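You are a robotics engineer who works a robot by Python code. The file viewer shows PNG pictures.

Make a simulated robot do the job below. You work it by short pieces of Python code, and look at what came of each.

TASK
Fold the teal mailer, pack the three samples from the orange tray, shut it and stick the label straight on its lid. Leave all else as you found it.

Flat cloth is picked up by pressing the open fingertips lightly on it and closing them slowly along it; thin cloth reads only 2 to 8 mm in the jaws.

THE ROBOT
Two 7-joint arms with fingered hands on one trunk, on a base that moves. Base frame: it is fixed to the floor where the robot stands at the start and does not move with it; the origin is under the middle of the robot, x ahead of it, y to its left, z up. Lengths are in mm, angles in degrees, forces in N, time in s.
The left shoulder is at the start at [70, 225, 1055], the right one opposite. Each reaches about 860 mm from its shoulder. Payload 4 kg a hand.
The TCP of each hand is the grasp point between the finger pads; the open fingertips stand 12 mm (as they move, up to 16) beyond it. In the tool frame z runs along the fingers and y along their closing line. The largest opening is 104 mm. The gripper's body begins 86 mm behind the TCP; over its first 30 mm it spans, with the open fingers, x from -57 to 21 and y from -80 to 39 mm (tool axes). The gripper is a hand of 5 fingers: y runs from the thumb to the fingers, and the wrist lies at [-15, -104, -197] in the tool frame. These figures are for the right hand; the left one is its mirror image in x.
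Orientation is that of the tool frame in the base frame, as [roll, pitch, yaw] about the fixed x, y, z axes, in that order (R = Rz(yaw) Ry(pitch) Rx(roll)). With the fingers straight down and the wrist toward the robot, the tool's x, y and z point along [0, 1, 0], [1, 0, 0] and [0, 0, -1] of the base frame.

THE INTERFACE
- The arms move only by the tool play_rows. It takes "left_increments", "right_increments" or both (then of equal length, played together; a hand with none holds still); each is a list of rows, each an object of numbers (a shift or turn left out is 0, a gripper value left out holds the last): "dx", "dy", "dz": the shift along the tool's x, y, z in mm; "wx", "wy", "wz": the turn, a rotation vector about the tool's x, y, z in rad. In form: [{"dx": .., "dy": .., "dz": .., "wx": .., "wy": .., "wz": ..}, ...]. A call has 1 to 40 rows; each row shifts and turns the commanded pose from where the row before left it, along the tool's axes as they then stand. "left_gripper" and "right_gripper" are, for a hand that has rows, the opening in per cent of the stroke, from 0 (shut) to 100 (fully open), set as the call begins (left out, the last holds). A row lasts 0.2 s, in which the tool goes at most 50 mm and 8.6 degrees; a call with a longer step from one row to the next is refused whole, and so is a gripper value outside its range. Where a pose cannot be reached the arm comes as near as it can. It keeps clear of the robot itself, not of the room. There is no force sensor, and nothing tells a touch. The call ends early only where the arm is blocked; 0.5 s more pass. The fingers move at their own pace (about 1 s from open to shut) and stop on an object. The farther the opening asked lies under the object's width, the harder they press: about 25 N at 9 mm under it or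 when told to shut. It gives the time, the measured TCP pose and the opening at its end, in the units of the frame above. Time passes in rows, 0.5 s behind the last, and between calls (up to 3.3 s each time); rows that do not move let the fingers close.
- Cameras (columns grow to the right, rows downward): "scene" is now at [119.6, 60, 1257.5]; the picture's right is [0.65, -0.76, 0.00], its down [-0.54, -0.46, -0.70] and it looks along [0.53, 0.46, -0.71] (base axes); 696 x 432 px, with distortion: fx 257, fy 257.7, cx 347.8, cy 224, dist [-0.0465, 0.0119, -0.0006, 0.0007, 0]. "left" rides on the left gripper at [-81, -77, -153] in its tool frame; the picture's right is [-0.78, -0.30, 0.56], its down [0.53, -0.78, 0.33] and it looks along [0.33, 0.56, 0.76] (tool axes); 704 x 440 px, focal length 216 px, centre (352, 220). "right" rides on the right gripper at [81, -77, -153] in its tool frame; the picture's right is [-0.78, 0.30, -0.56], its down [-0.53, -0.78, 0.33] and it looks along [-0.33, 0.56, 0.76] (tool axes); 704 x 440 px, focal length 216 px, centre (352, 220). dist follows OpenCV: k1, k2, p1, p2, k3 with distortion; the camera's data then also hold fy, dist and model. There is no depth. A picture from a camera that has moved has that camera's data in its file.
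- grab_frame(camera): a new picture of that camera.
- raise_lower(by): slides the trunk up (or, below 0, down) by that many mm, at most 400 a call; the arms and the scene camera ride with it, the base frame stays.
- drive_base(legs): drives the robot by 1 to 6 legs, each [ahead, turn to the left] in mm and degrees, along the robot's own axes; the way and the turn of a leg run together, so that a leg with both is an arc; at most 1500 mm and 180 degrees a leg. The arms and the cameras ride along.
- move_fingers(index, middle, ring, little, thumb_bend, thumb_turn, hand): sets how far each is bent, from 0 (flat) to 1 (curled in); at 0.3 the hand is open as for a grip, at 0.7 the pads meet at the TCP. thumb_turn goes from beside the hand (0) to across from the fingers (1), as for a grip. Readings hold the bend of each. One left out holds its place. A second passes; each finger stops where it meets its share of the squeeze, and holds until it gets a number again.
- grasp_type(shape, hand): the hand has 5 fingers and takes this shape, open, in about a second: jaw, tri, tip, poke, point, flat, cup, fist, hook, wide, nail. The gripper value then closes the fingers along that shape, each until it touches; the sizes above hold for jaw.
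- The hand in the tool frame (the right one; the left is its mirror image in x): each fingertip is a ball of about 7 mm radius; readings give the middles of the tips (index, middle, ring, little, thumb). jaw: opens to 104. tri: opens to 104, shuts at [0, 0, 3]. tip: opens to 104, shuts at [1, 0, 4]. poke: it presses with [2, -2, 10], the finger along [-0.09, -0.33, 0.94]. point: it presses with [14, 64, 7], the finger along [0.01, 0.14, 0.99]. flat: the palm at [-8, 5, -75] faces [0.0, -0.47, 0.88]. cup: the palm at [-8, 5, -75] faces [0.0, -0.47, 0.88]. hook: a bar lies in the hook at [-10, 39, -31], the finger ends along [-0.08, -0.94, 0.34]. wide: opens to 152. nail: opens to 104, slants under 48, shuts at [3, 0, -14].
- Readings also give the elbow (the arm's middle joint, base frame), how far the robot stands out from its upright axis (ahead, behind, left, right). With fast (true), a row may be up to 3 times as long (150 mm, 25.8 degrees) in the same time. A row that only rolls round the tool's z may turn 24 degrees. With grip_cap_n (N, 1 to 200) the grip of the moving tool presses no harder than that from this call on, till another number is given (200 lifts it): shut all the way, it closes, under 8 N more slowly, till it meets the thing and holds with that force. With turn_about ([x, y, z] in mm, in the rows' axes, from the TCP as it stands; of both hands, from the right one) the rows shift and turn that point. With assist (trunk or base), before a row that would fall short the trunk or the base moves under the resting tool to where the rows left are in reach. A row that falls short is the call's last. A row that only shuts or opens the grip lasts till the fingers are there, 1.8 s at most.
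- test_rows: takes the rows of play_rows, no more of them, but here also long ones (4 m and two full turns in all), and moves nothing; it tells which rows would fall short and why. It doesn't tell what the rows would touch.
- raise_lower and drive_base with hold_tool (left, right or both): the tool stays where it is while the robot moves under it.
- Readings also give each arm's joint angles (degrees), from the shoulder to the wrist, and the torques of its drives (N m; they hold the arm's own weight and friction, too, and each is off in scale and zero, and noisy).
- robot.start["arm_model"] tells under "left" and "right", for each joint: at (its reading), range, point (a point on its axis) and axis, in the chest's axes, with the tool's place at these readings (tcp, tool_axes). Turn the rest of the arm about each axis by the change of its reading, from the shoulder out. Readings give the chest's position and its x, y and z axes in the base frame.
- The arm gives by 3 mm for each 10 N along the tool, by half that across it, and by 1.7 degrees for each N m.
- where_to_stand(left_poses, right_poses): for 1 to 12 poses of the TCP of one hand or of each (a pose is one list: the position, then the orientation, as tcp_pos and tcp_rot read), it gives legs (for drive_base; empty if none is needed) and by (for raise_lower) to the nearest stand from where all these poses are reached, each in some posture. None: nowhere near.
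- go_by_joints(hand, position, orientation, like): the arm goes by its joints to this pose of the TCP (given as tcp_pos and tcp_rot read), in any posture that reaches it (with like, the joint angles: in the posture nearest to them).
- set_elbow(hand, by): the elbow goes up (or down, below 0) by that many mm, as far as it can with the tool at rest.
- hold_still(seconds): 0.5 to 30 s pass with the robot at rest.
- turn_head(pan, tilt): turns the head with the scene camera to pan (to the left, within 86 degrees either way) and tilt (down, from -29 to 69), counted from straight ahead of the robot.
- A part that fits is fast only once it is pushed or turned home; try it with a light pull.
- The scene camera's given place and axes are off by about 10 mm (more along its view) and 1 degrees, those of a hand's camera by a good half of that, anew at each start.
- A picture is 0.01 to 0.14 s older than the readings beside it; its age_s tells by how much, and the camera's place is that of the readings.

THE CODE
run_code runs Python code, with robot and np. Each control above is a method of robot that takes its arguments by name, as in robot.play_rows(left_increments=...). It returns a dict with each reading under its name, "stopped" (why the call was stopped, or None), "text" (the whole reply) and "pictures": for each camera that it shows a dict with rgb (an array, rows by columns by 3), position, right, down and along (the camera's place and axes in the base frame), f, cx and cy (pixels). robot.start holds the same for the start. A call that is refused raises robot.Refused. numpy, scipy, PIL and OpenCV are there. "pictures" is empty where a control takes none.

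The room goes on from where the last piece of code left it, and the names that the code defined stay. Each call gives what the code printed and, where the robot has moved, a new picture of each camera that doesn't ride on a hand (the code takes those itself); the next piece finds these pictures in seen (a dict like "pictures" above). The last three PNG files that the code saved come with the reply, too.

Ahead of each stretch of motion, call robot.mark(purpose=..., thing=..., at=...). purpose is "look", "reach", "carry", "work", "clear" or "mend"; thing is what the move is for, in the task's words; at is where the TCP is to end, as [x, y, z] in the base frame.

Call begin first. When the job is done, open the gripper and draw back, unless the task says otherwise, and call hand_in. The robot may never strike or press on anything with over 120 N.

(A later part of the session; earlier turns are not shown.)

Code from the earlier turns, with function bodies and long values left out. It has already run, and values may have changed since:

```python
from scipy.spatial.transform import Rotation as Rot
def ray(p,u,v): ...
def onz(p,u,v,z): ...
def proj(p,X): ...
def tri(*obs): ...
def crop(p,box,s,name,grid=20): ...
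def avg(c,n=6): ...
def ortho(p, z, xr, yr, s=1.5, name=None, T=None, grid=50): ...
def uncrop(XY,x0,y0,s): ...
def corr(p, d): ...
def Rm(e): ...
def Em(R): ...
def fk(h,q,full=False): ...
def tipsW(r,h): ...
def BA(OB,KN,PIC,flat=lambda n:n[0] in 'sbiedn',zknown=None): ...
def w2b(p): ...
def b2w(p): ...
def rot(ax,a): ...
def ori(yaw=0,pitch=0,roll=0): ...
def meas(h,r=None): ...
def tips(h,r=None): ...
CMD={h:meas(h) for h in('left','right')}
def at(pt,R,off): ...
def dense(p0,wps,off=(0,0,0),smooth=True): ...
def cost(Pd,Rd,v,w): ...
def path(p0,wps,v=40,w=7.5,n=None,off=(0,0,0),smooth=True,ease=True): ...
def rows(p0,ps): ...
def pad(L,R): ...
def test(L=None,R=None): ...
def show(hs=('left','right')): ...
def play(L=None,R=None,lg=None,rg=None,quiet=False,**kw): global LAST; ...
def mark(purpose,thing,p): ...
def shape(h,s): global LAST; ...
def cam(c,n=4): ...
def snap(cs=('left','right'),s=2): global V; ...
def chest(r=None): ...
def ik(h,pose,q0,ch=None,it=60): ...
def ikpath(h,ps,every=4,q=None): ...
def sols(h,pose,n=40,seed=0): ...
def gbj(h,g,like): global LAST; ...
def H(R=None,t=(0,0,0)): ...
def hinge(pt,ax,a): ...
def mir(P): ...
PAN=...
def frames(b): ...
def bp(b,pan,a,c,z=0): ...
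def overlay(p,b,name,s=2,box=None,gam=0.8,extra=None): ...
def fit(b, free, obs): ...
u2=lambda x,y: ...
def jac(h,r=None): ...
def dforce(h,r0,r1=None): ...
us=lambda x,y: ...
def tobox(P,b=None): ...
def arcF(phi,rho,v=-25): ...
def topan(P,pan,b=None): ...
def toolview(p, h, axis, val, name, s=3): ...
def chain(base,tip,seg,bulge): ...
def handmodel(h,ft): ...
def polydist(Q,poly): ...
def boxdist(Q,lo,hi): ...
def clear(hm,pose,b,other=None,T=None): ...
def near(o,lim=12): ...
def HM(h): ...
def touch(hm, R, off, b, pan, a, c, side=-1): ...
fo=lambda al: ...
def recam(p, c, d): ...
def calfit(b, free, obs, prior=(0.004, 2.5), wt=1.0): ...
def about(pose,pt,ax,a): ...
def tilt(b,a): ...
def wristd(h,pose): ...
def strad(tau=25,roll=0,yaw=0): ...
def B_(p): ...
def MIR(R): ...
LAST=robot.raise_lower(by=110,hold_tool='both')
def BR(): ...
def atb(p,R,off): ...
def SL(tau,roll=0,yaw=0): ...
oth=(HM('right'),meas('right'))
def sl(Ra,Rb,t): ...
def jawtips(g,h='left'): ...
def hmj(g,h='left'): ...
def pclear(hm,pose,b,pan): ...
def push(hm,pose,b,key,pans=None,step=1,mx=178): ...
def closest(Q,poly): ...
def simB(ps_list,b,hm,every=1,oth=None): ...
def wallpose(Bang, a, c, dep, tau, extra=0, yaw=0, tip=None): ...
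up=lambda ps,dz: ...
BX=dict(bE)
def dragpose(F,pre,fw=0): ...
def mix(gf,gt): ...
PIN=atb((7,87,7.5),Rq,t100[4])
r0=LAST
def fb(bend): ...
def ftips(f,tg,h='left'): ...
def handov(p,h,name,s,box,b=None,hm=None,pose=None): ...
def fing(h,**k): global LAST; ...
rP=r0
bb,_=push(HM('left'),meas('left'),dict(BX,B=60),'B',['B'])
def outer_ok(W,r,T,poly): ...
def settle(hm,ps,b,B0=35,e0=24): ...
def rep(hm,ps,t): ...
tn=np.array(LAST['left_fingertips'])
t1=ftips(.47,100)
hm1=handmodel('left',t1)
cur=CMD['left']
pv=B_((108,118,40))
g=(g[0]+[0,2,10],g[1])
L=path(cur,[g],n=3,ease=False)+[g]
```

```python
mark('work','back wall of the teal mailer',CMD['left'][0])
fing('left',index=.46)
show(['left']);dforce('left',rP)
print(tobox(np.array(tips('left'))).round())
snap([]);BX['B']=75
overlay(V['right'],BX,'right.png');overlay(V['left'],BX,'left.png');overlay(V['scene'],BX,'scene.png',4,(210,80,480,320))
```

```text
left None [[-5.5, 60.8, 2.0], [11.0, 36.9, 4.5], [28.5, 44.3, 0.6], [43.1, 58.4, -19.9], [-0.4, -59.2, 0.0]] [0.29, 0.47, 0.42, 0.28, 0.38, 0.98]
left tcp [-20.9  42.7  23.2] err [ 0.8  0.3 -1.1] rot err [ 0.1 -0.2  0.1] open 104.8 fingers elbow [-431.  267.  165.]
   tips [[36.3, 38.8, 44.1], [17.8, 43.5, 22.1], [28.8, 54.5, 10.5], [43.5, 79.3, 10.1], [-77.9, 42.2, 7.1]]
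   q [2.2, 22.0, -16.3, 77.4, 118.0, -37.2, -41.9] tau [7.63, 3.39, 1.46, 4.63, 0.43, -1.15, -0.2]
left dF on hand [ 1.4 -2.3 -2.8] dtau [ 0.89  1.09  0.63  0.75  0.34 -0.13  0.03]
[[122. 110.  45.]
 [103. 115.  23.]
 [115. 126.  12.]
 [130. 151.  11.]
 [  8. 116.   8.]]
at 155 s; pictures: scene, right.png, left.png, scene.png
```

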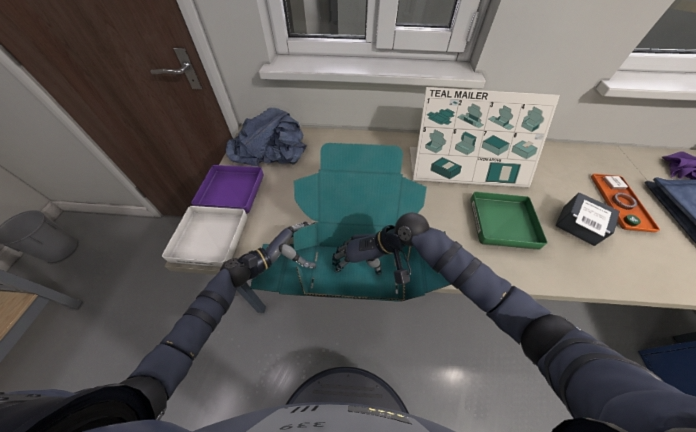

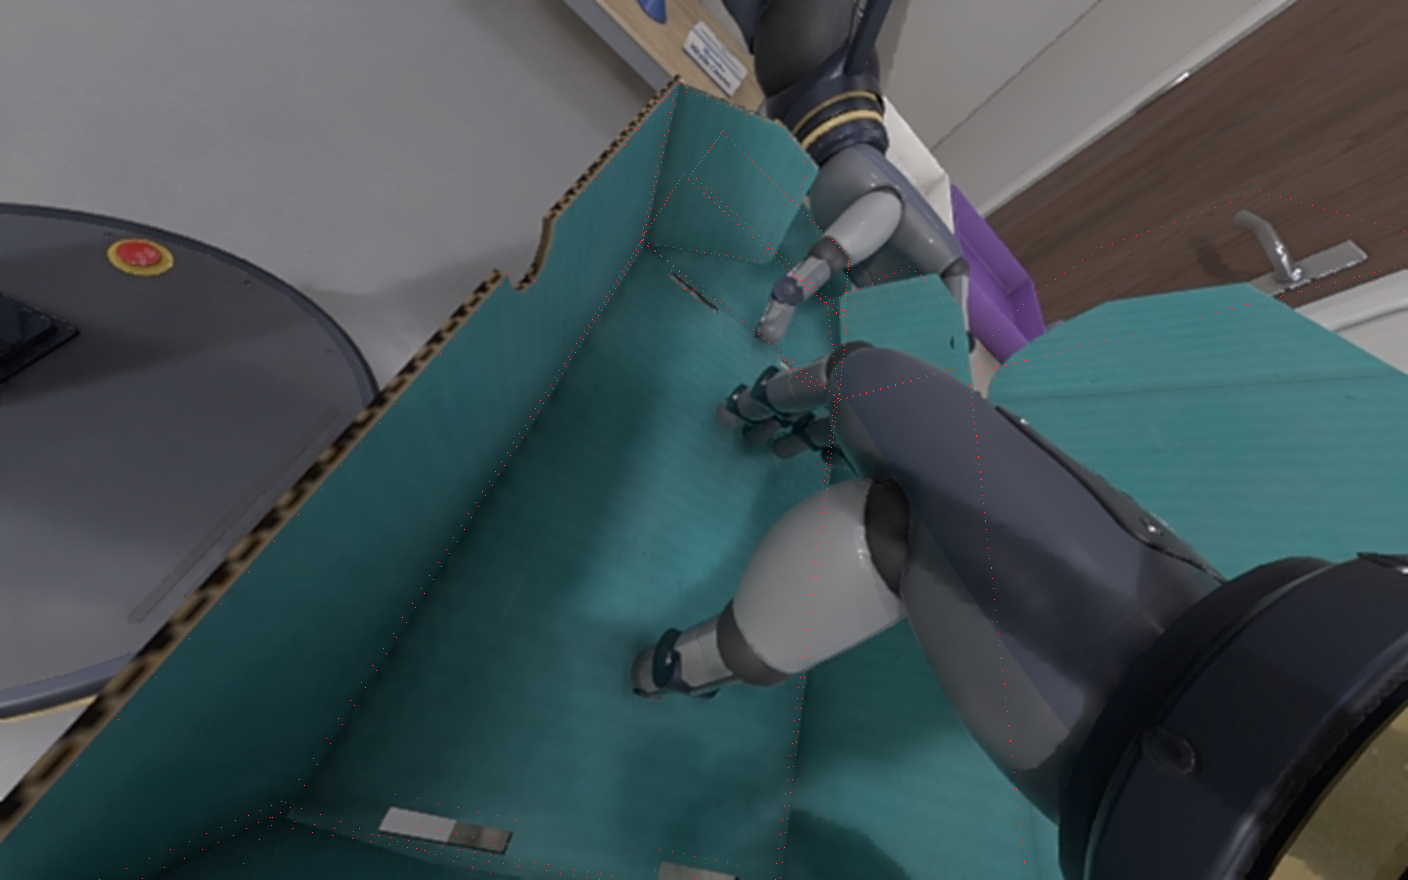

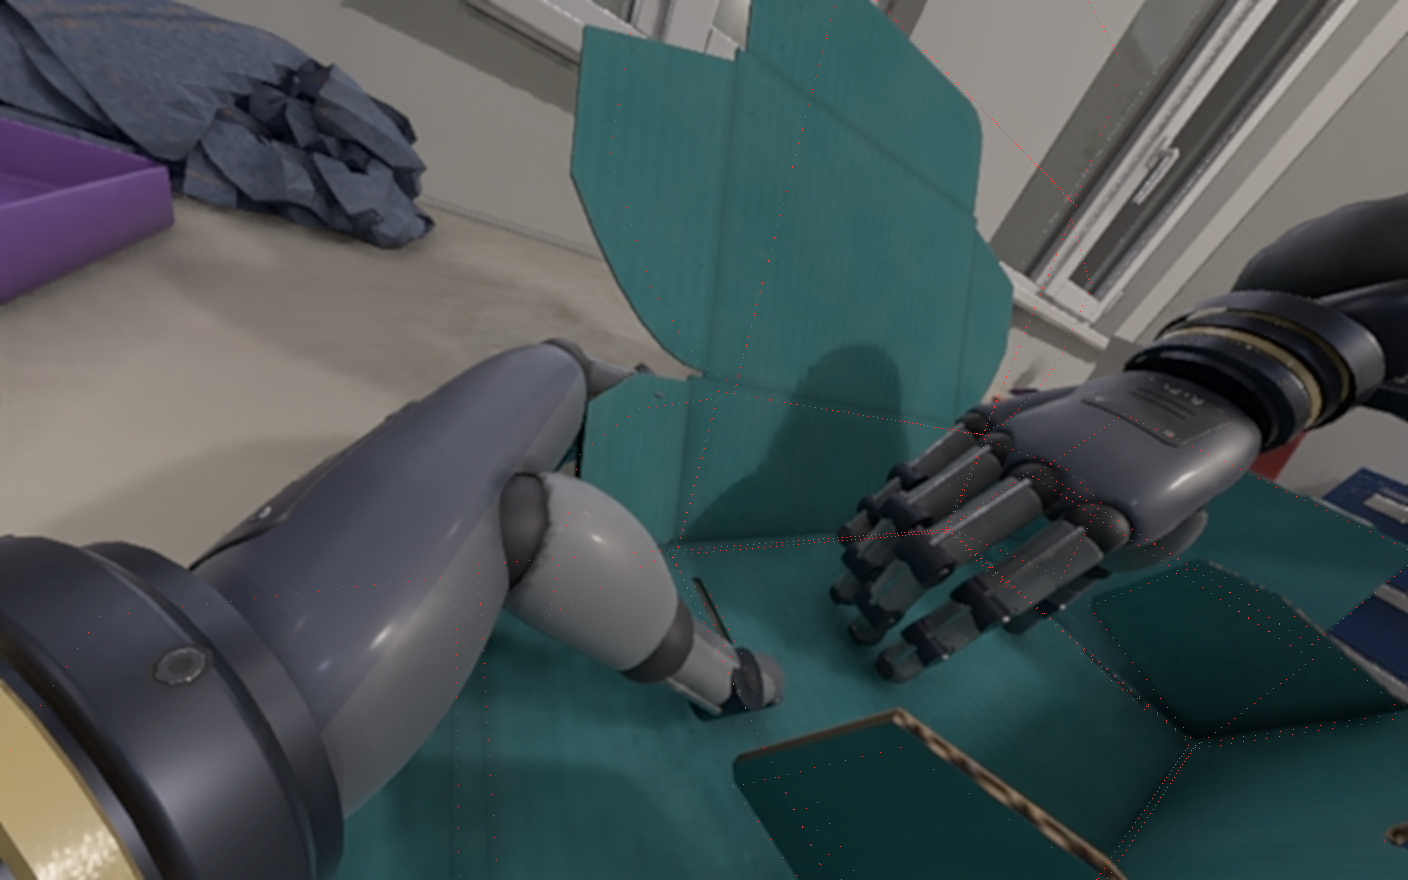

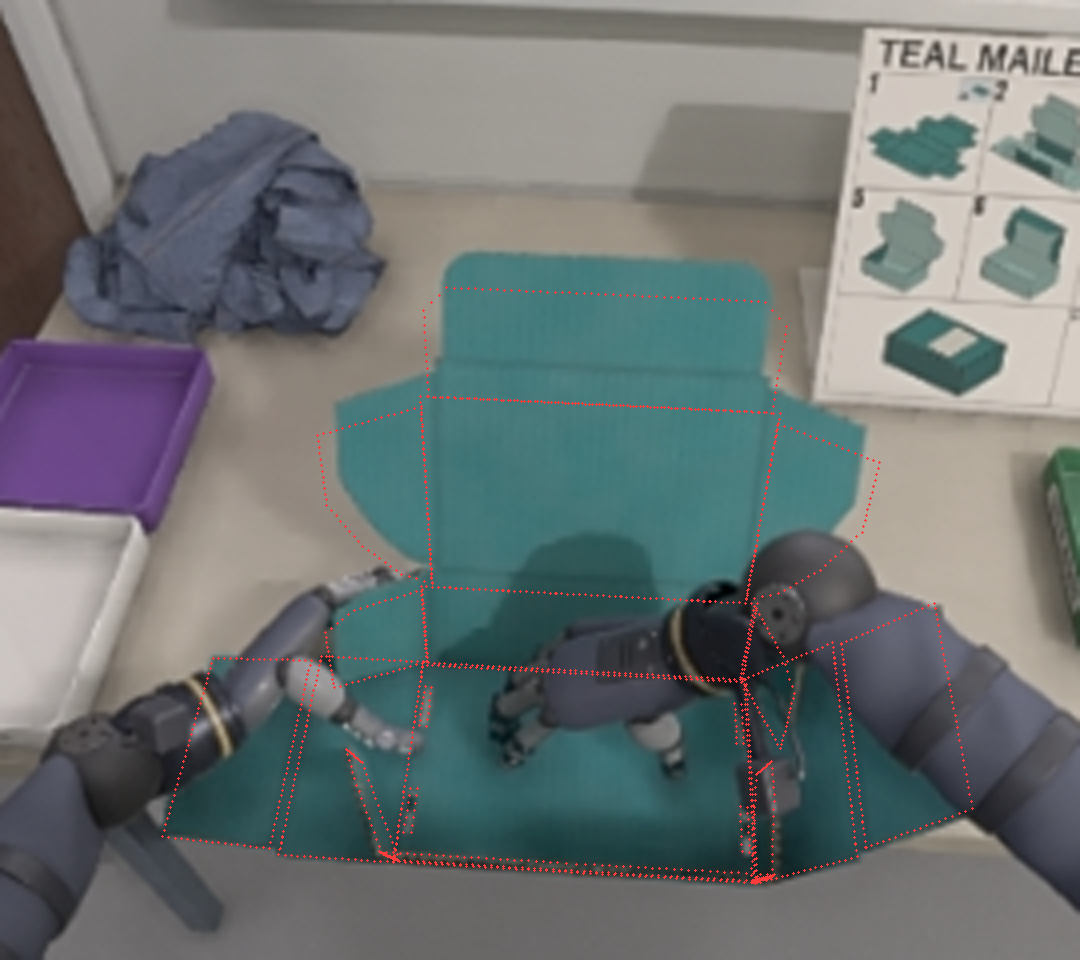

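```python
obs=[(V['right'],'dL',271,176,u2(1249,284)),(V['right'],'dL',218,176,u2(1108,302)),(V['right'],'eBL',80,188,u2(841,295)),(V['right'],'eBL',134,188,u2(930,276)),(V['scene'],'dL',271,176,uncrop((335,405),210,80,4)),(V['scene'],'dR',271,-176,uncrop((865,427),210,80,4))]
b=fit(BX,['B','eBL'],obs);BX.update(B=b['B'],eBL=b['eBL'])
hmc=HM('left');tn=np.array(LAST['left_fingertips']);m=meas('left')
print('model gap',pclear(hmc,m,BX,'B'),pclear(hmc,m,BX,'eBL'))
def intool(ps,P): return ((np.array(P)-ps[0])@ps[1]).round()
print('P2 now',intool(m,bp(BX,'eBL',134,188)),'P1',intool(m,bp(BX,'eBL',147,166)))
jam=(np.array([-20.2,35.3,22.8]),PIN[1]);bj=dict(BX,B=68,eBL=27);print('P2 jam',intool(jam,bp(bj,'eBL',134,188)),intool(jam,bp(bj,'eBL',147,166)))
for du,dv,rl,yw in[(-18,-4,0,0),(-22,-4,0,0),(-22,-6,0,3),(-22,-6,4,3),(-18,-6,4,3),(-26,-6,0,3)]:
    th=m[0]+m[1]@tn[4];ps=about(m,th,BR()[:,1],-rl);ix=ps[0]+ps[1]@tn[0];ps=about(ps,ix,(0,0,1),-yw);ps=(ps[0]+[du,dv,0],ps[1])
    bb=settle(hmc,ps,BX);print(du,dv,rl,yw,end=' ');rep(hmc,ps,tn);print('   P2',intool(ps,bp(bb,'eBL',134,188)),'P1',intool(ps,bp(bb,'eBL',147,166)))
```

```text
{'B': 60.4, 'eBL': 32.5} res [8.1 5.1 2.  0.7 0.1 0.9]
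model gap (np.float64(1.2963370674496861), 'index2', array([140.08717955, 124.11207899,  -9.62275978])) (np.float64(0.49271624870001673), 'palm', array([139.06770304, 197.44203042, -10.4979195 ]))
P2 now [-11.  17. -72.] P1 [-19.  35. -56.]
P2 jam [ -2.  23. -79.] [-16.  36. -61.]
-18 -4 0 0 ix [104. 107.  45.] th [-10. 113.   8.] B 90.5 e 24.0 palm/ear [np.float64(2.5), 'palm'] {'base': (0.6, 'thumbT'), 'eFL': (-4.6, 'thumb2'), 'oL': (2.9, 'thumb3'), 'table': (3.1, 'thumbT')}
   P2 [  2.   7. -76.] P1 [-16.  19. -62.]
-22 -4 0 0 ix [100. 107.  45.] th [-14. 113.   8.] B 99.5 e 24.0 palm/ear [np.float64(7.5), 'palm'] {'base': (0.6, 'thumbT'), 'eFL': (-8.2, 'thumb2'), 'oL': (2.9, 'thumb3'), 'table': (3.1, 'thumbT')}
   P2 [  5.   1. -74.] P1 [-14.  12. -61.]
-22 -6 0 3 ix [100. 105.  45.] th [-14. 117.   8.] B 99.5 e 24.0 palm/ear [np.float64(9.0), 'palm'] {'base': (0.6, 'thumbT'), 'eFL': (-7.0, 'thumb2'), 'oL': (1.1, 'thumbT'), 'table': (3.1, 'thumbT')}
   P2 [  4.  -3. -73.] P1 [-15.   9. -60.]
-22 -6 4 3 ix [ 97. 105.  53.] th [-14. 116.   8.] B 99.5 e 24.0 palm/ear [np.float64(10.9), 'palm'] {'base': (0.6, 'thumbT'), 'eFL': (-7.7, 'thumb2'), 'oL': (1.2, 'thumbT'), 'table': (3.1, 'thumbT')}
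   P2 [  7.  -1. -72.] P1 [-11.  11. -58.]
-18 -6 4 3 ix [101. 105.  53.] th [-10. 116.   8.] B 92.0 e 24.0 palm/ear [np.float64(7.0), 'palm'] {'base': (0.6, 'thumbT'), 'eFL': (-4.4, 'thumb2'), 'oL': (1.2, 'thumbT'), 'table': (3.1, 'thumbT')}
   P2 [  4.   4. -73.] P1 [-12.  17. -60.]
Traceback (most recent call last):
  File "code90", line 10, in <module>
    bb=settle(hmc,ps,BX);print(du,dv,rl,yw,end=' ');rep(hmc,ps,tn);print('   P2',intool(ps,bp(bb,'eBL',134,188)),'P1',intool(ps,bp(bb,'eBL',147,166)))
  File "code87", line 16, in settle
    return dict(b,B=best[1],eBL=best[2])
                    ~~~~^^^
TypeError: 'NoneType' object is not subscriptable
at 155 s; pictures: none, as the robot has not moved
```

```python
t2=jawtips(100);t2[0]=tn[0];t2[1]=(11,61,3);t2[2]=(28,62,-1);t2[3]=tn[3];t2[4]=(0,-40,4);hm2=handmodel('left',t2)
for du,dv,rl,yw in[(-18,-4,0,0),(-20,-5,0,2),(-16,-5,4,2),(-18,-5,4,2),(-20,-5,3,0),(-23,-5,3,0)]:
    ix=m[0]+m[1]@t2[0];ps=about(m,ix,BR()[:,1],-rl);ps=about(ps,ix,(0,0,1),-yw);ps=(ps[0]+[du,dv,0],ps[1]);ps=(ps[0]+[0,0,7.5-tobox(ps[0]+ps[1]@t2[4])[2]],ps[1])
    bb=settle(hm2,ps,BX);print(du,dv,rl,yw,end=' ');rep(hm2,ps,t2);print('   P2',intool(ps,bp(bb,'eBL',134,188)),'P1',intool(ps,bp(bb,'eBL',147,166)),pclear(hm2,ps,bb,'B'))
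```

```text
-18 -4 0 0 ix [104. 107.  41.] th [  9. 109.   8.] B 77.0 e 33.0 palm/ear [np.float64(-1.5), 'palm'] {'base': (0.0, 'thumbT'), 'eFL': (5.8, 'thumb2'), 'oL': (3.4, 'thumb3'), 'table': (2.5, 'thumbT')}
   P2 [-10.  15. -75.] P1 [-22.  32. -61.] (np.float64(0.35729986706386185), 'index2', array([127.2163436 , 120.48991982, -10.71882966]))
-20 -5 0 2 ix [102. 106.  41.] th [  7. 111.   8.] B 80.0 e 30.0 palm/ear [np.float64(-1.5), 'palm'] {'base': (0.0, 'thumbT'), 'eFL': (5.5, 'thumb2'), 'oL': (2.4, 'thumb3'), 'table': (2.5, 'thumbT')}
   P2 [ -8.  14. -75.] P1 [-21.  30. -62.] (np.float64(1.096598581828772), 'index2', array([127.49080895, 124.12354303,  -9.61305588]))
-16 -5 4 2 ix [106. 106.  48.] th [ 13. 111.   8.] B 77.0 e 30.0 palm/ear [np.float64(-1.0), 'palm'] {'base': (0.0, 'thumbT'), 'oL': (2.3, 'thumb3'), 'table': (2.5, 'thumbT')}
   P2 [ -6.  14. -75.] P1 [-18.  31. -60.] (np.float64(0.6722867425406562), 'index2', array([134.41129295, 124.05397746,  -9.10432339]))
-18 -5 4 2 ix [104. 106.  48.] th [ 11. 111.   8.] B 78.5 e 33.0 palm/ear [np.float64(1.4), 'palm'] {'base': (0.0, 'thumbT'), 'oL': (2.3, 'thumb3'), 'table': (2.5, 'thumbT')}
   P2 [ -8.  11. -73.] P1 [-20.  29. -59.] (np.float64(0.3695696719856443), 'index2', array([132.92958339, 119.7338564 , -10.98337675]))
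-20 -5 3 0 ix [102. 106.  46.] th [  9. 108.   8.] B 81.5 e 33.0 palm/ear [np.float64(-0.0), 'palm'] {'base': (0.0, 'thumbT'), 'eFL': (4.7, 'thumb2'), 'oL': (3.6, 'thumb3'), 'table': (2.5, 'thumbT')}
   P2 [ -6.  12. -75.] P1 [-19.  28. -61.] (np.float64(0.7005576163596174), 'index2', array([131.52424415, 123.81786822,  -9.35418816]))
-23 -5 3 0 ix [ 99. 106.  46.] th [  6. 108.   8.] B 84.5 e 30.0 palm/ear [np.float64(-0.8), 'palm'] {'base': (0.0, 'thumbT'), 'eFL': (1.8, 'thumb2'), 'oL': (3.6, 'thumb3'), 'table': (2.5, 'thumbT')}
   P2 [ -3.  14. -75.] P1 [-17.  29. -61.] (np.float64(0.6544674932589967), 'index2', array([130.75030469, 123.88069548,  -9.23763703]))
at 155 s; pictures: none, as the robot has not moved
```

```python
mark('work','back wall of the teal mailer',CMD['left'][0]+[-20,-3,-10])
fing('left',index=.29,middle=.29,ring=.28,thumb_bend=.5)
t2=np.array(LAST['left_fingertips']);hm2=HM('left')
c=CMD['left'];ix=c[0]+c[1]@t2[0];ps=about(c,ix,BR()[:,1],-3);ps=about(ps,ix,(0,0,1),-2.5);ps=(ps[0]+[-20,-3,0],ps[1]);ps=(ps[0]+[0,0,8.5-tobox(ps[0]+ps[1]@t2[4])[2]],ps[1])
rep(hm2,ps,t2)
L=path(c,[up(ps,3)],n=3,ease=False)+path(ps,[up(ps,-11)],n=2,ease=False)
play(L,grip_cap_n=200);dforce('left',rP);print(LAST['left_fingertips'],LAST['left_bend'])
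print(tobox(np.array(tips('left'))).round())
snap([]);BX['B']=80
overlay(V['right'],BX,'right.png');overlay(V['left'],BX,'left.png');overlay(V['scene'],BX,'scene.png',4,(210,80,480,320))
```

```text
left None [[-5.2, 57.7, 3.8], [11.0, 62.3, 3.9], [28.3, 63.4, -0.1], [43.1, 58.4, -19.9], [-2.9, -34.2, 2.6]] [0.31, 0.28, 0.28, 0.28, 0.58, 0.98]
ix [ 98. 106.  40.] th [ 12. 113.   8.] B 83.0 e 27.0 palm/ear [np.float64(-1.5), 'palm'] {'base': (1.0, 'thumbT'), 'eFL': (5.7, 'thumb2'), 'oL': (2.3, 'thumb3'), 'iL': (4.9, 'palm'), 'table': (3.5, 'thumbT')}
t 157.4 rows 5 chest z 1254.7
left tcp [-38.1  44.8   9.7] err [2.3 3.1 3.5] rot err [-0.2  0.1 -0. ] open 79.1 fingers elbow [-435.  253.  159.]
   tips [[18.5, 40.9, 30.8], [24.6, 43.4, 18.9], [30.6, 54.1, 5.9], [28.5, 78.4, -0.5], [-70.4, 40.3, 5.2]]
   q [1.1, 20.0, -13.4, 73.5, 120.4, -44.0, -50.0] tau [2.82, 3.81, -0.83, 2.37, -1.16, -0.82, -0.85]
right tcp [-80.3 -82.7   6.5] err [ 2.6  0.3 13.5] rot err [ 1.4 -0.8  0. ] open 90.4 jaw elbow [-285. -413.  206.]
   tips [[-85.2, -26.6, 4.9], [-66.5, -26.4, 3.9], [-50.9, -26.3, 8.0], [-37.3, -28.5, 26.7], [-81.0, -139.8, 3.8]]
   q [29.4, 22.8, -52.0, 89.9, 63.4, -63.5, -47.6] tau [2.74, 3.64, -1.7, -1.74, -1.79, -0.75, -0.01]
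left dF on hand [ 2.6 -0.7  6.1] dtau [-3.92  1.51 -1.66 -1.51 -1.25  0.2  -0.62]
[[-2.2, 60.5, 0.9], [11.0, 62.3, 3.9], [28.3, 63.4, -0.1], [43.1, 58.4, -19.9], [-8.0, -31.8, 2.7]] [0.28, 0.28, 0.28, 0.28, 0.55, 0.95]
[[104. 113.  32.]
 [110. 115.  20.]
 [116. 126.   7.]
 [115. 150.   0.]
 [ 15. 114.   6.]]
at 161 s; pictures: scene, right.png, left.png, scene.png
```

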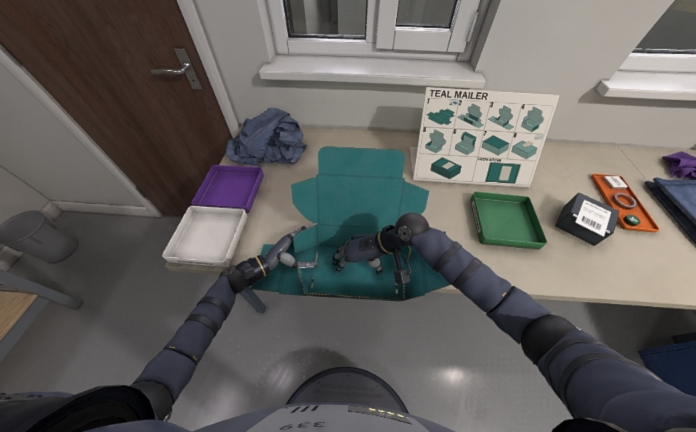

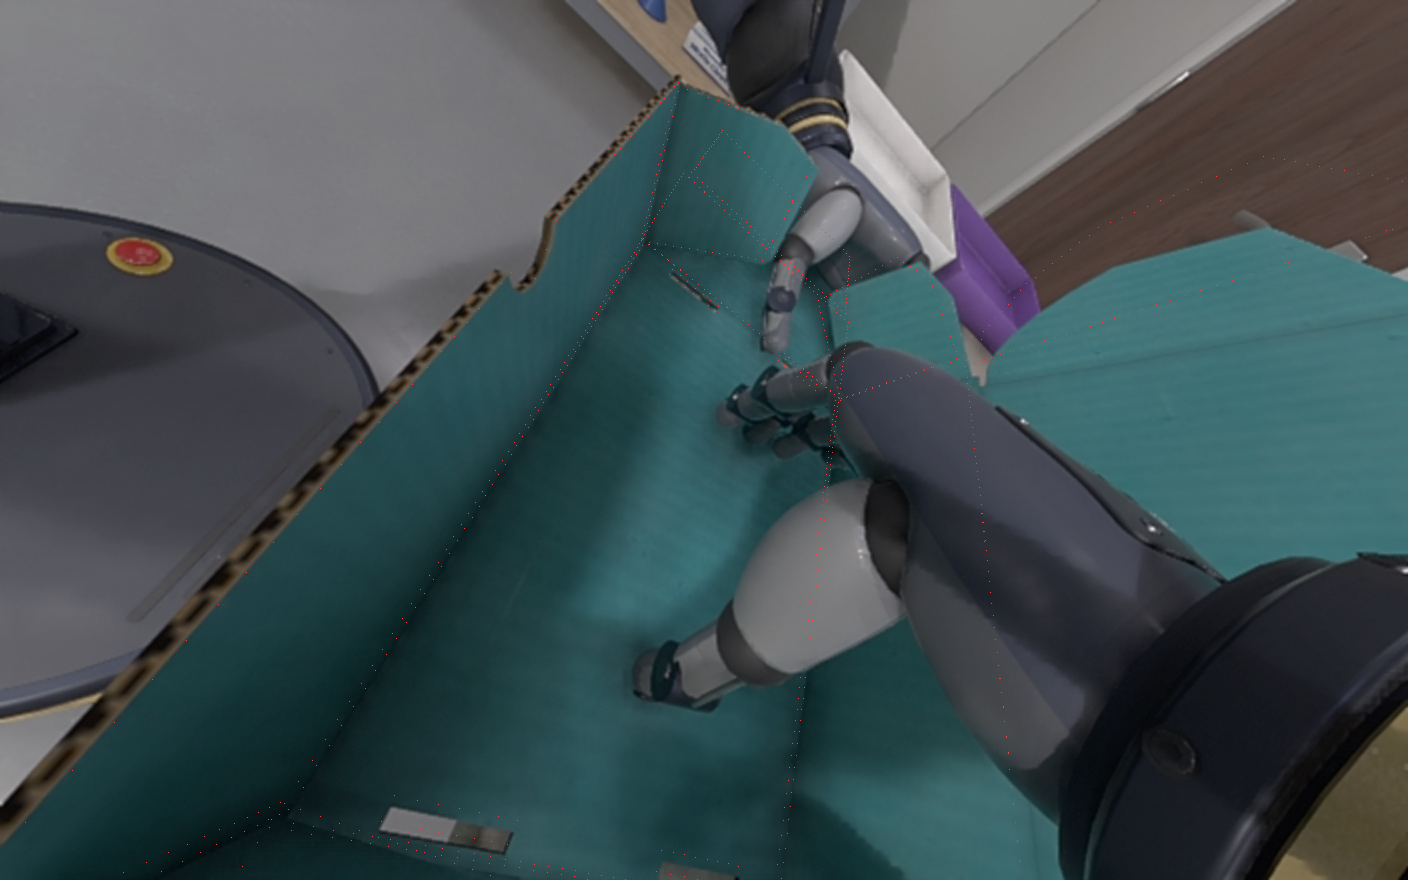

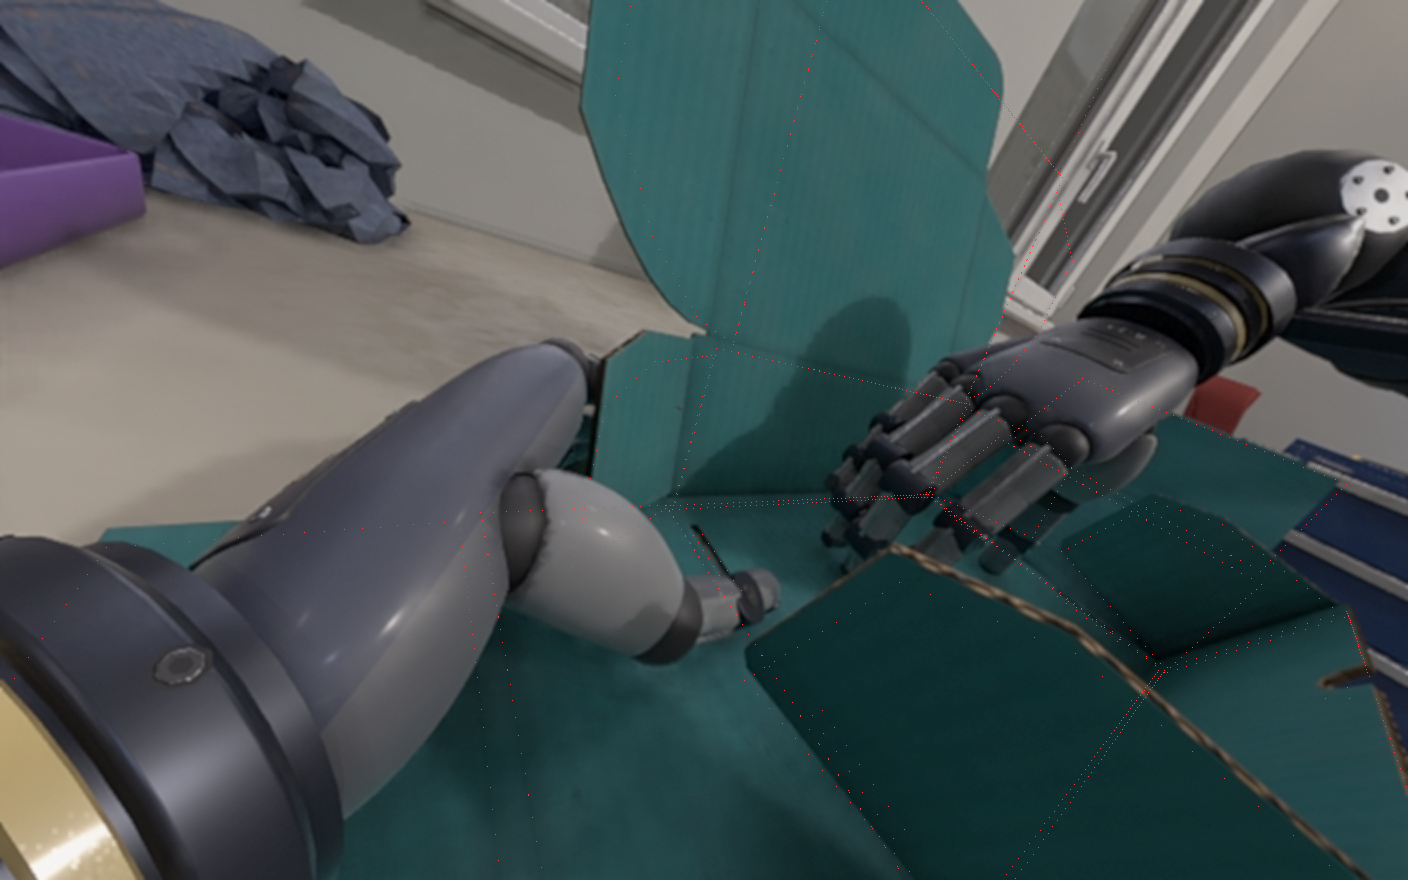

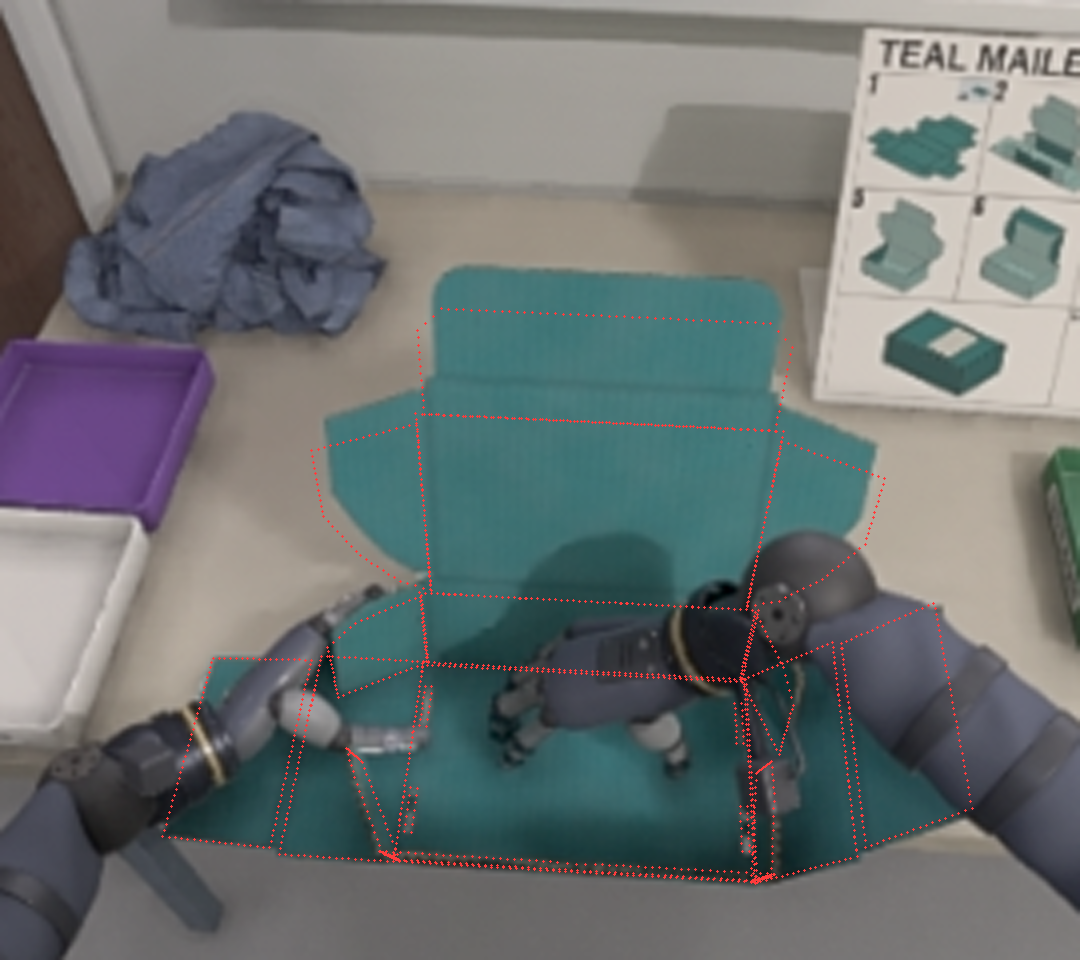

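```python
BX.update(B=69,eBL=35)
tn=np.array(LAST['left_fingertips']);m=meas('left')
tS=jawtips(3);hmS=handmodel('left',tS)
def pinchB(Bang,a=53,c=107,tau=14,yaw=2,extra=0): return wallpose(Bang,a,c,1.5,tau,extra,yaw,tip=(0,0,0))
PB=pinchB(70)
print('tips',topan(PB[0]+tS@PB[1].T,'B',dict(BX,B=70)).round())
for e in(5,10,15,20,25):
    bb=dict(BX,B=70,eBL=e);C,r,nm=hmS
    print(e,[(k,np.round(pclear((C[mm],r[mm],nm[mm]),PB,bb,'eBL')[0],1)) for k in('thumb1','thumb2','palm','index','little') for mm in [np.array([n.startswith(k) for n in nm])]],intool(PB,bp(bb,'eBL',134,188)))
print(near(clear(hmS,PB,dict(BX,B=70,eBL=15),oth),12),near(clear(hmS,pinchB(87),dict(BX,B=87,eBL=15)),12))
i0=m[0]+m[1]@tn[0];i1=PB[0]+PB[1]@tS[0];L=[]
for s,gs,cs in[(.2,80,0),(.4,60,.15),(.6,40,.45),(.8,20,.8),(1,3,1)]:
    t=jawtips(gs);t[4]=jawtips(min(gs,50*(1-s)))[4]
    ip=i0+(i1-i0)*np.array([s,cs,min(1,s*1.3)])+[3*np.sin(np.pi*s),0,0];ps=at(ip,sl(m[1],PB[1],s),t[0]);L.append(ps);rep(handmodel('left',t),ps,t)
test(L+[pinchB(78),pinchB(87)]);print([ (round(np.linalg.norm(b_[0]-a_[0])),round(np.degrees(Rot.from_matrix(a_[1].T@b_[1]).magnitude()),1)) for a_,b_ in zip([CMD['left']]+L,L)])
```

```text
tips [[134. 101. -10.]
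 [118. 105. -10.]
 [103. 113. -11.]
 [ 92. 129. -14.]
 [129. 104.   8.]]
5 [('thumb1', np.float64(6.7)), ('thumb2', np.float64(8.5)), ('palm', np.float64(7.3)), ('index', np.float64(4.4)), ('little', np.float64(4.6))] [ 15. -10. -79.]
10 [('thumb1', np.float64(2.1)), ('thumb2', np.float64(7.6)), ('palm', np.float64(10.9)), ('index', np.float64(4.4)), ('little', np.float64(5.5))] [ 15. -17. -78.]
15 [('thumb1', np.float64(-2.0)), ('thumb2', np.float64(5.4)), ('palm', np.float64(14.8)), ('index', np.float64(4.4)), ('little', np.float64(6.3))] [ 14. -23. -76.]
20 [('thumb1', np.float64(-6.0)), ('thumb2', np.float64(1.5)), ('palm', np.float64(19.2)), ('index', np.float64(4.4)), ('little', np.float64(6.9))] [ 14. -28. -74.]
25 [('thumb1', np.float64(-9.5)), ('thumb2', np.float64(-2.5)), ('palm', np.float64(24.0)), ('index', np.float64(4.4)), ('little', np.float64(7.4))] [ 13. -34. -72.]
{'B': (-0.1, 'indexT'), 'lid': (11.5, 'index3'), 'eBL': (-2.0, 'thumb1'), 'oL': (10.5, 'littleT'), 'table': (1.7, 'little1')} {'B': (-0.1, 'indexT'), 'lid': (11.5, 'index3'), 'eBL': (-2.0, 'thumb1'), 'oL': (10.6, 'littleT'), 'table': (8.5, 'littleT')}
ix [106. 113.  37.] th [ 31. 119.  16.] B 63.5 e 24.0 palm/ear [np.float64(0.5), 'palm'] {'iL': (4.0, 'palm'), 'table': (-4.7, 'littleT')}
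ix [107. 111.  41.] th [ 46. 116.  32.] B 65.0 e 24.0 palm/ear [np.float64(8.0), 'palm'] {'table': (-2.1, 'littleT')}
ix [107. 108.  46.] th [ 61. 111.  44.] B 66.5 e 24.0 palm/ear [np.float64(7.3), 'thumb1'] {'table': (1.1, 'littleT')}
ix [106. 104.  50.] th [ 75. 107.  51.] B 69.5 e 24.0 palm/ear [np.float64(-2.0), 'thumb1'] {'table': (3.8, 'little2')}
ix [104. 101.  50.] th [ 87. 104.  50.] B 71.0 e 24.0 palm/ear [np.float64(-9.9), 'thumb1'] {'table': (1.7, 'little1')}
7 rows: every row is in reach
left fingertips at the last pose, as now bent (base frame): [[621.0, 421.0, 834.0], [621.0, 422.0, 821.0], [619.0, 429.0, 805.0], [609.0, 450.0, 795.0], [532.0, 392.0, 845.0]]
[(22, np.float64(8.3)), (16, np.float64(8.1)), (14, np.float64(8.1)), (11, np.float64(8.1)), (7, np.float64(8.1))]
at 163 s; pictures: scene
```

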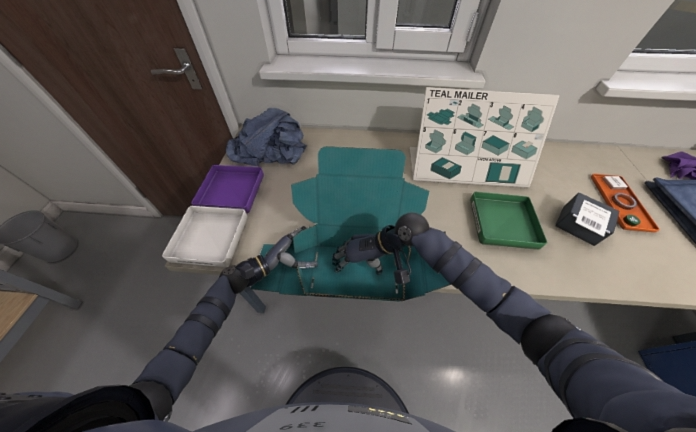

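```python
def pinchB(Bang,a=58,c=107,tau=16,yaw=2,extra=-5): return wallpose(Bang,a,c,1.5,tau,extra,yaw,tip=(0,0,0))
PB=pinchB(72);i1=PB[0]+PB[1]@tS[0];L=[]
for s,gs,cs,zs in[(.2,80,0,.5),(.4,60,.15,.8),(.6,40,.45,.95),(.8,20,.8,1),(1,3,1,1)]:
    t=jawtips(gs);ip=i0+(i1-i0)*np.array([s,cs,zs])+[4*np.sin(np.pi*s),0,0];ps=at(ip,sl(CMD['left'][1],PB[1],s),t[0]);L.append(ps)
    print(near(clear(handmodel('left',t),ps,dict(BX,eBL=15),oth),6))
mark('reach','back wall of the teal mailer',PB[0])
play(L+[PB],lg=0);dforce('left',rP);print(LAST['left_fingertips'],LAST['left_bend'])
print(tobox(np.array(tips('left'))).round())
snap([]);BX.update(B=72,eBL=14)
overlay(V['right'],BX,'right.png');overlay(V['left'],BX,'left.png');overlay(V['scene'],BX,'scene.png',4,(210,80,480,320))
```

```text
{'B': (2.6, 'index3'), 'eBL': (-3.5, 'index1'), 'table': (3.5, 'littleT')}
{'B': (1.7, 'indexT'), 'eBL': (2.7, 'index3')}
{'B': (0.3, 'indexT'), 'eBL': (3.2, 'index3')}
{'B': (-1.6, 'indexT'), 'lid': (4.8, 'index3'), 'eBL': (3.7, 'index3')}
{'B': (-3.9, 'indexT'), 'lid': (3.6, 'index3'), 'eBL': (0.1, 'index2')}
t 164.6 rows 6 chest z 1253.4
left tcp [10.4 36.3 50.6] err [ 1.4  1.4 -2.1] rot err [-0.3  0.3  0.4] open 46.7 wide elbow [-365.  317.  202.]
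   tips [[70.0, 32.4, 40.8], [41.4, 34.8, 30.9], [35.7, 43.6, 16.7], [37.9, 59.3, 5.5], [-0.9, 34.5, 51.9]]
   q [17.2, 32.8, -35.0, 76.1, 113.0, -35.3, 5.4] tau [13.17, 4.97, 3.73, 4.44, 0.73, -0.19, -0.23]
right tcp [-78.8 -81.9   6.2] err [ 4.1  1.1 13.2] rot err [ 1.6 -0.9 -0.2] open 90.0 jaw elbow [-286. -414.  204.]
   tips [[-83.5, -25.7, 4.8], [-66.1, -26.2, 4.0], [-49.2, -25.6, 7.9], [-35.7, -27.9, 26.7], [-79.7, -138.9, 3.3]]
   q [29.4, 22.9, -51.8, 90.1, 63.3, -63.4, -47.3] tau [1.46, 3.9, -2.28, -2.23, -1.45, -1.18, -0.09]
left dF on hand [-2.8 -5.  -6.6] dtau [6.43 2.67 2.9  0.56 0.64 0.83 0.  ]
[[-4.9, 60.3, 2.1], [11.3, 34.7, 4.3], [28.2, 32.4, -0.2], [42.4, 37.0, -12.6], [0.8, -11.2, 2.2]] [0.29, 0.49, 0.5, 0.49, 0.68, 1.0]
[[155. 103.  42.]
 [127. 106.  32.]
 [121. 115.  18.]
 [124. 131.   6.]
 [ 85. 107.  53.]]
at 168 s; pictures: scene, right.png, left.png, scene.png
```

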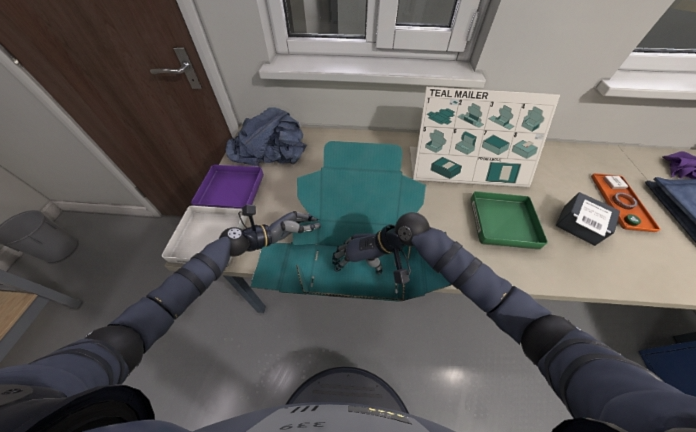

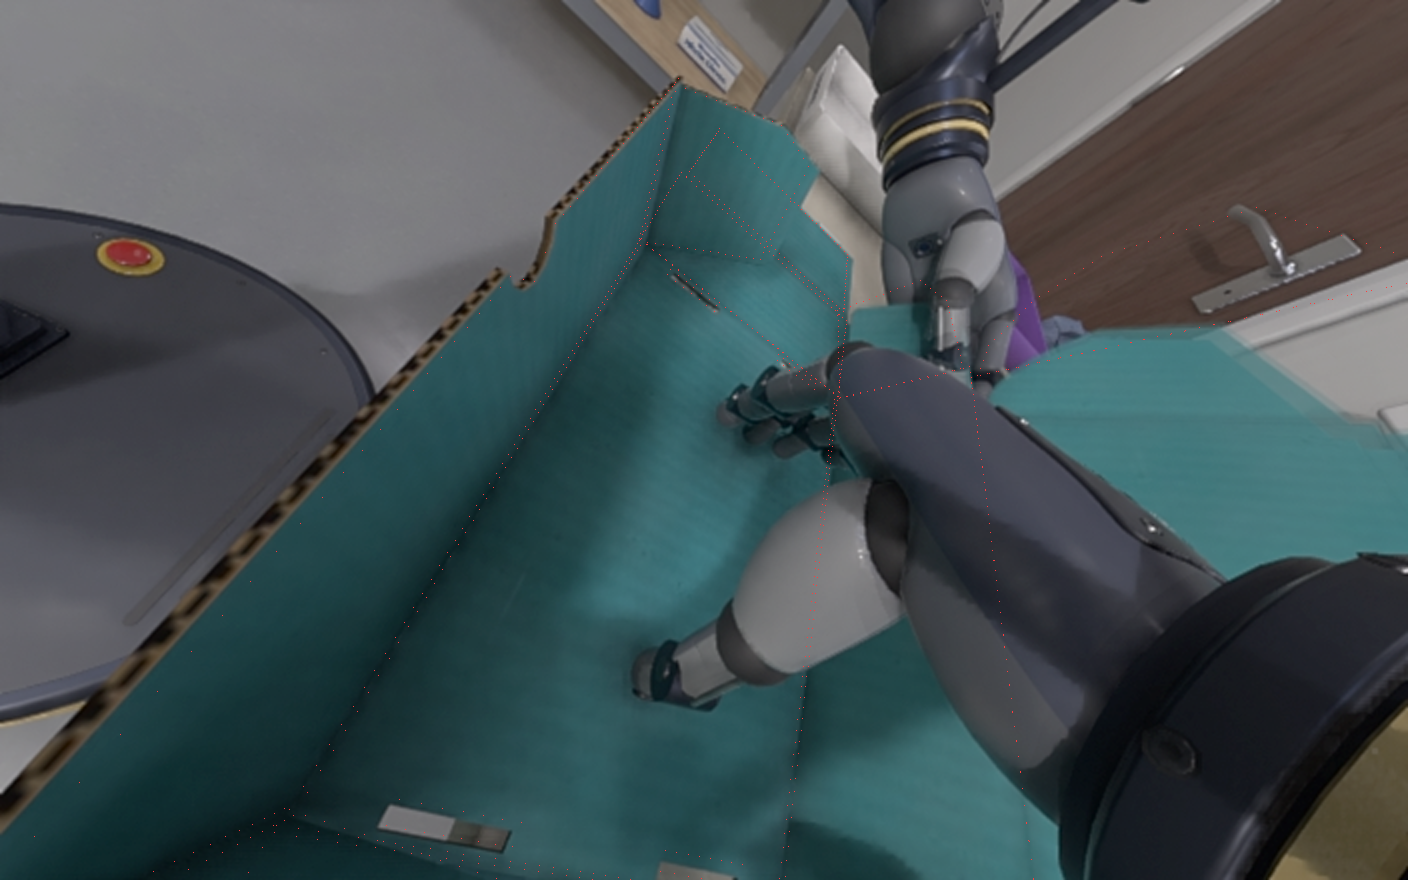

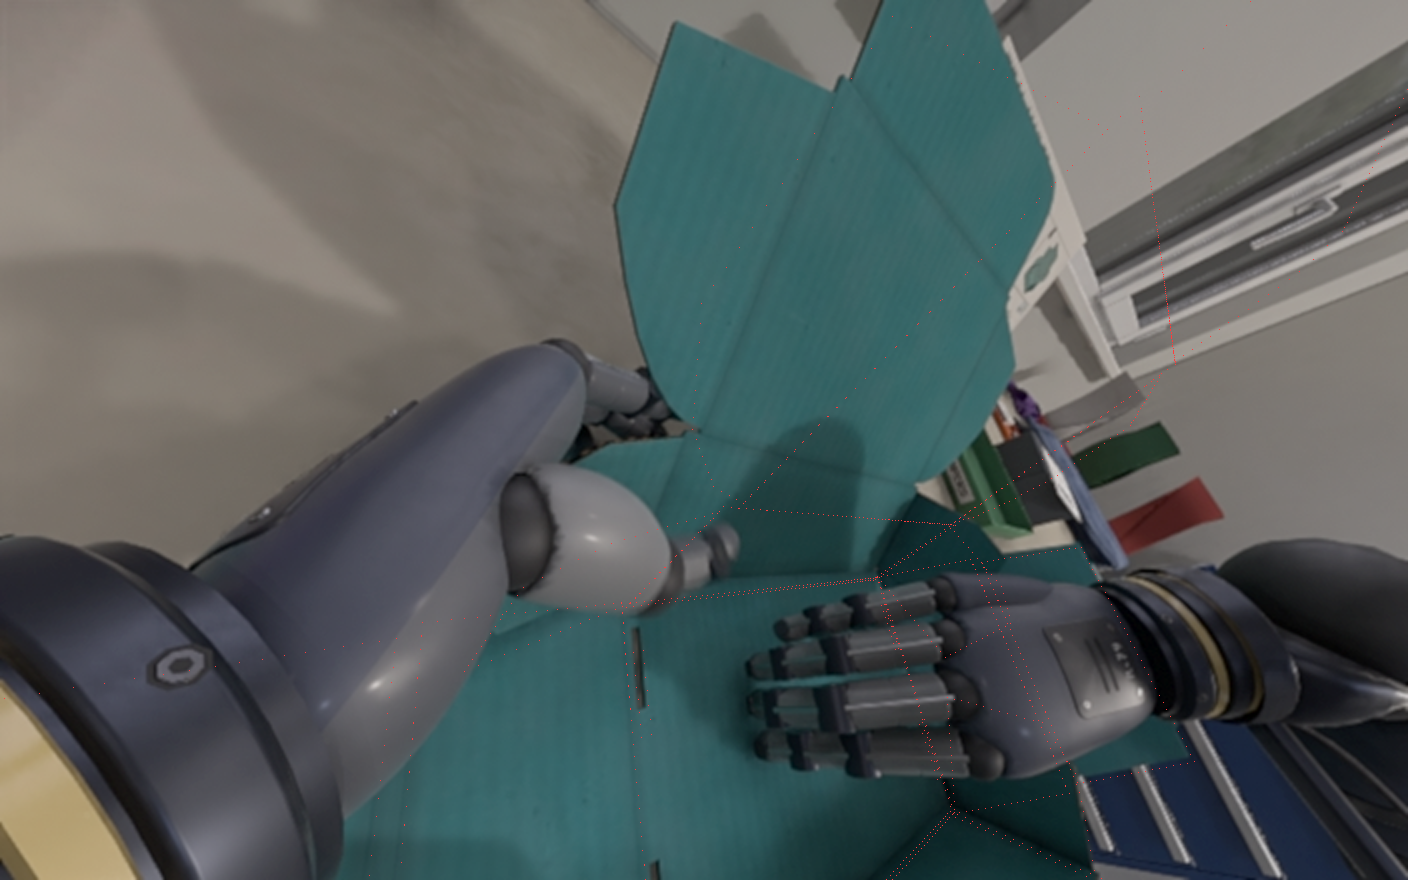

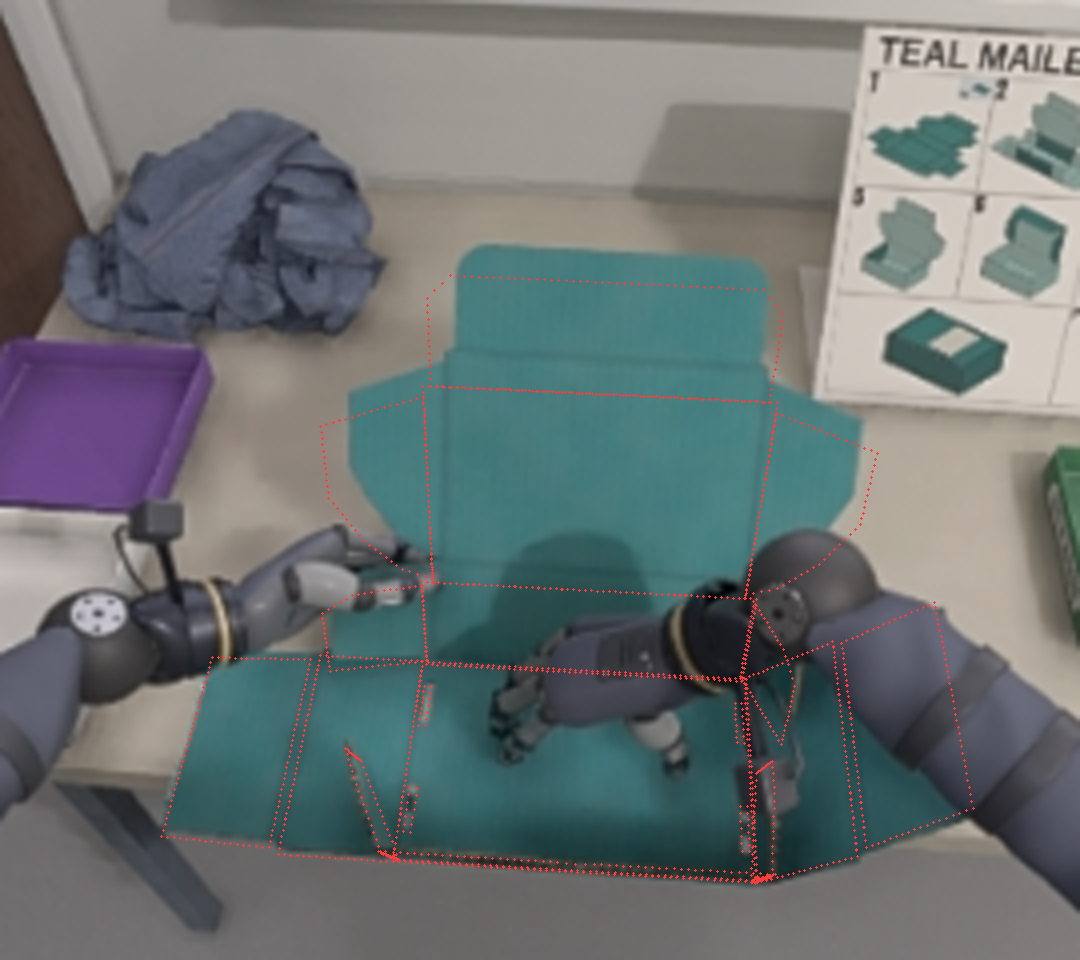

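```python
def hold(s=.5):
    global LAST
    LAST=robot.hold_still(seconds=s)
hold();show(['left']);print(LAST['left_fingertips'],LAST['left_bend']);dforce('left',rP)
print(tobox(np.array(tips('left'))).round())
snap([])
overlay(V['right'],BX,'right.png');overlay(V['left'],BX,'left.png');overlay(V['scene'],BX,'scene.png',4,(210,80,480,320))
```

```text
left tcp [10.7 35.8 50.6] err [ 1.8  0.9 -2.1] rot err [-0.1  0.   0.1] open 31.3 wide elbow [-364.  320.  200.]
   tips [[47.6, 27.0, 45.2], [33.8, 35.7, 33.5], [39.8, 42.7, 16.3], [41.0, 57.9, 5.7], [26.7, 40.1, 50.1]]
   q [17.3, 32.7, -35.0, 76.0, 112.9, -35.4, 5.1] tau [11.66, 6.47, 3.42, 3.72, 0.55, -0.54, -0.13]
[[-5.2, 37.3, 7.1], [11.1, 26.3, 2.8], [27.9, 36.0, 0.1], [41.7, 39.3, -11.9], [-1.8, 15.6, -5.2]] [0.44, 0.56, 0.48, 0.48, 0.77, 1.0]
left dF on hand [ 0.3 -7.9 -6.4] dtau [ 4.92  4.17  2.59 -0.16  0.46  0.48  0.1 ]
[[133.  98.  46.]
 [119. 107.  35.]
 [125. 114.  17.]
 [127. 129.   7.]
 [112. 112.  51.]]
at 173 s; pictures: scene, right.png, left.png, scene.png
```

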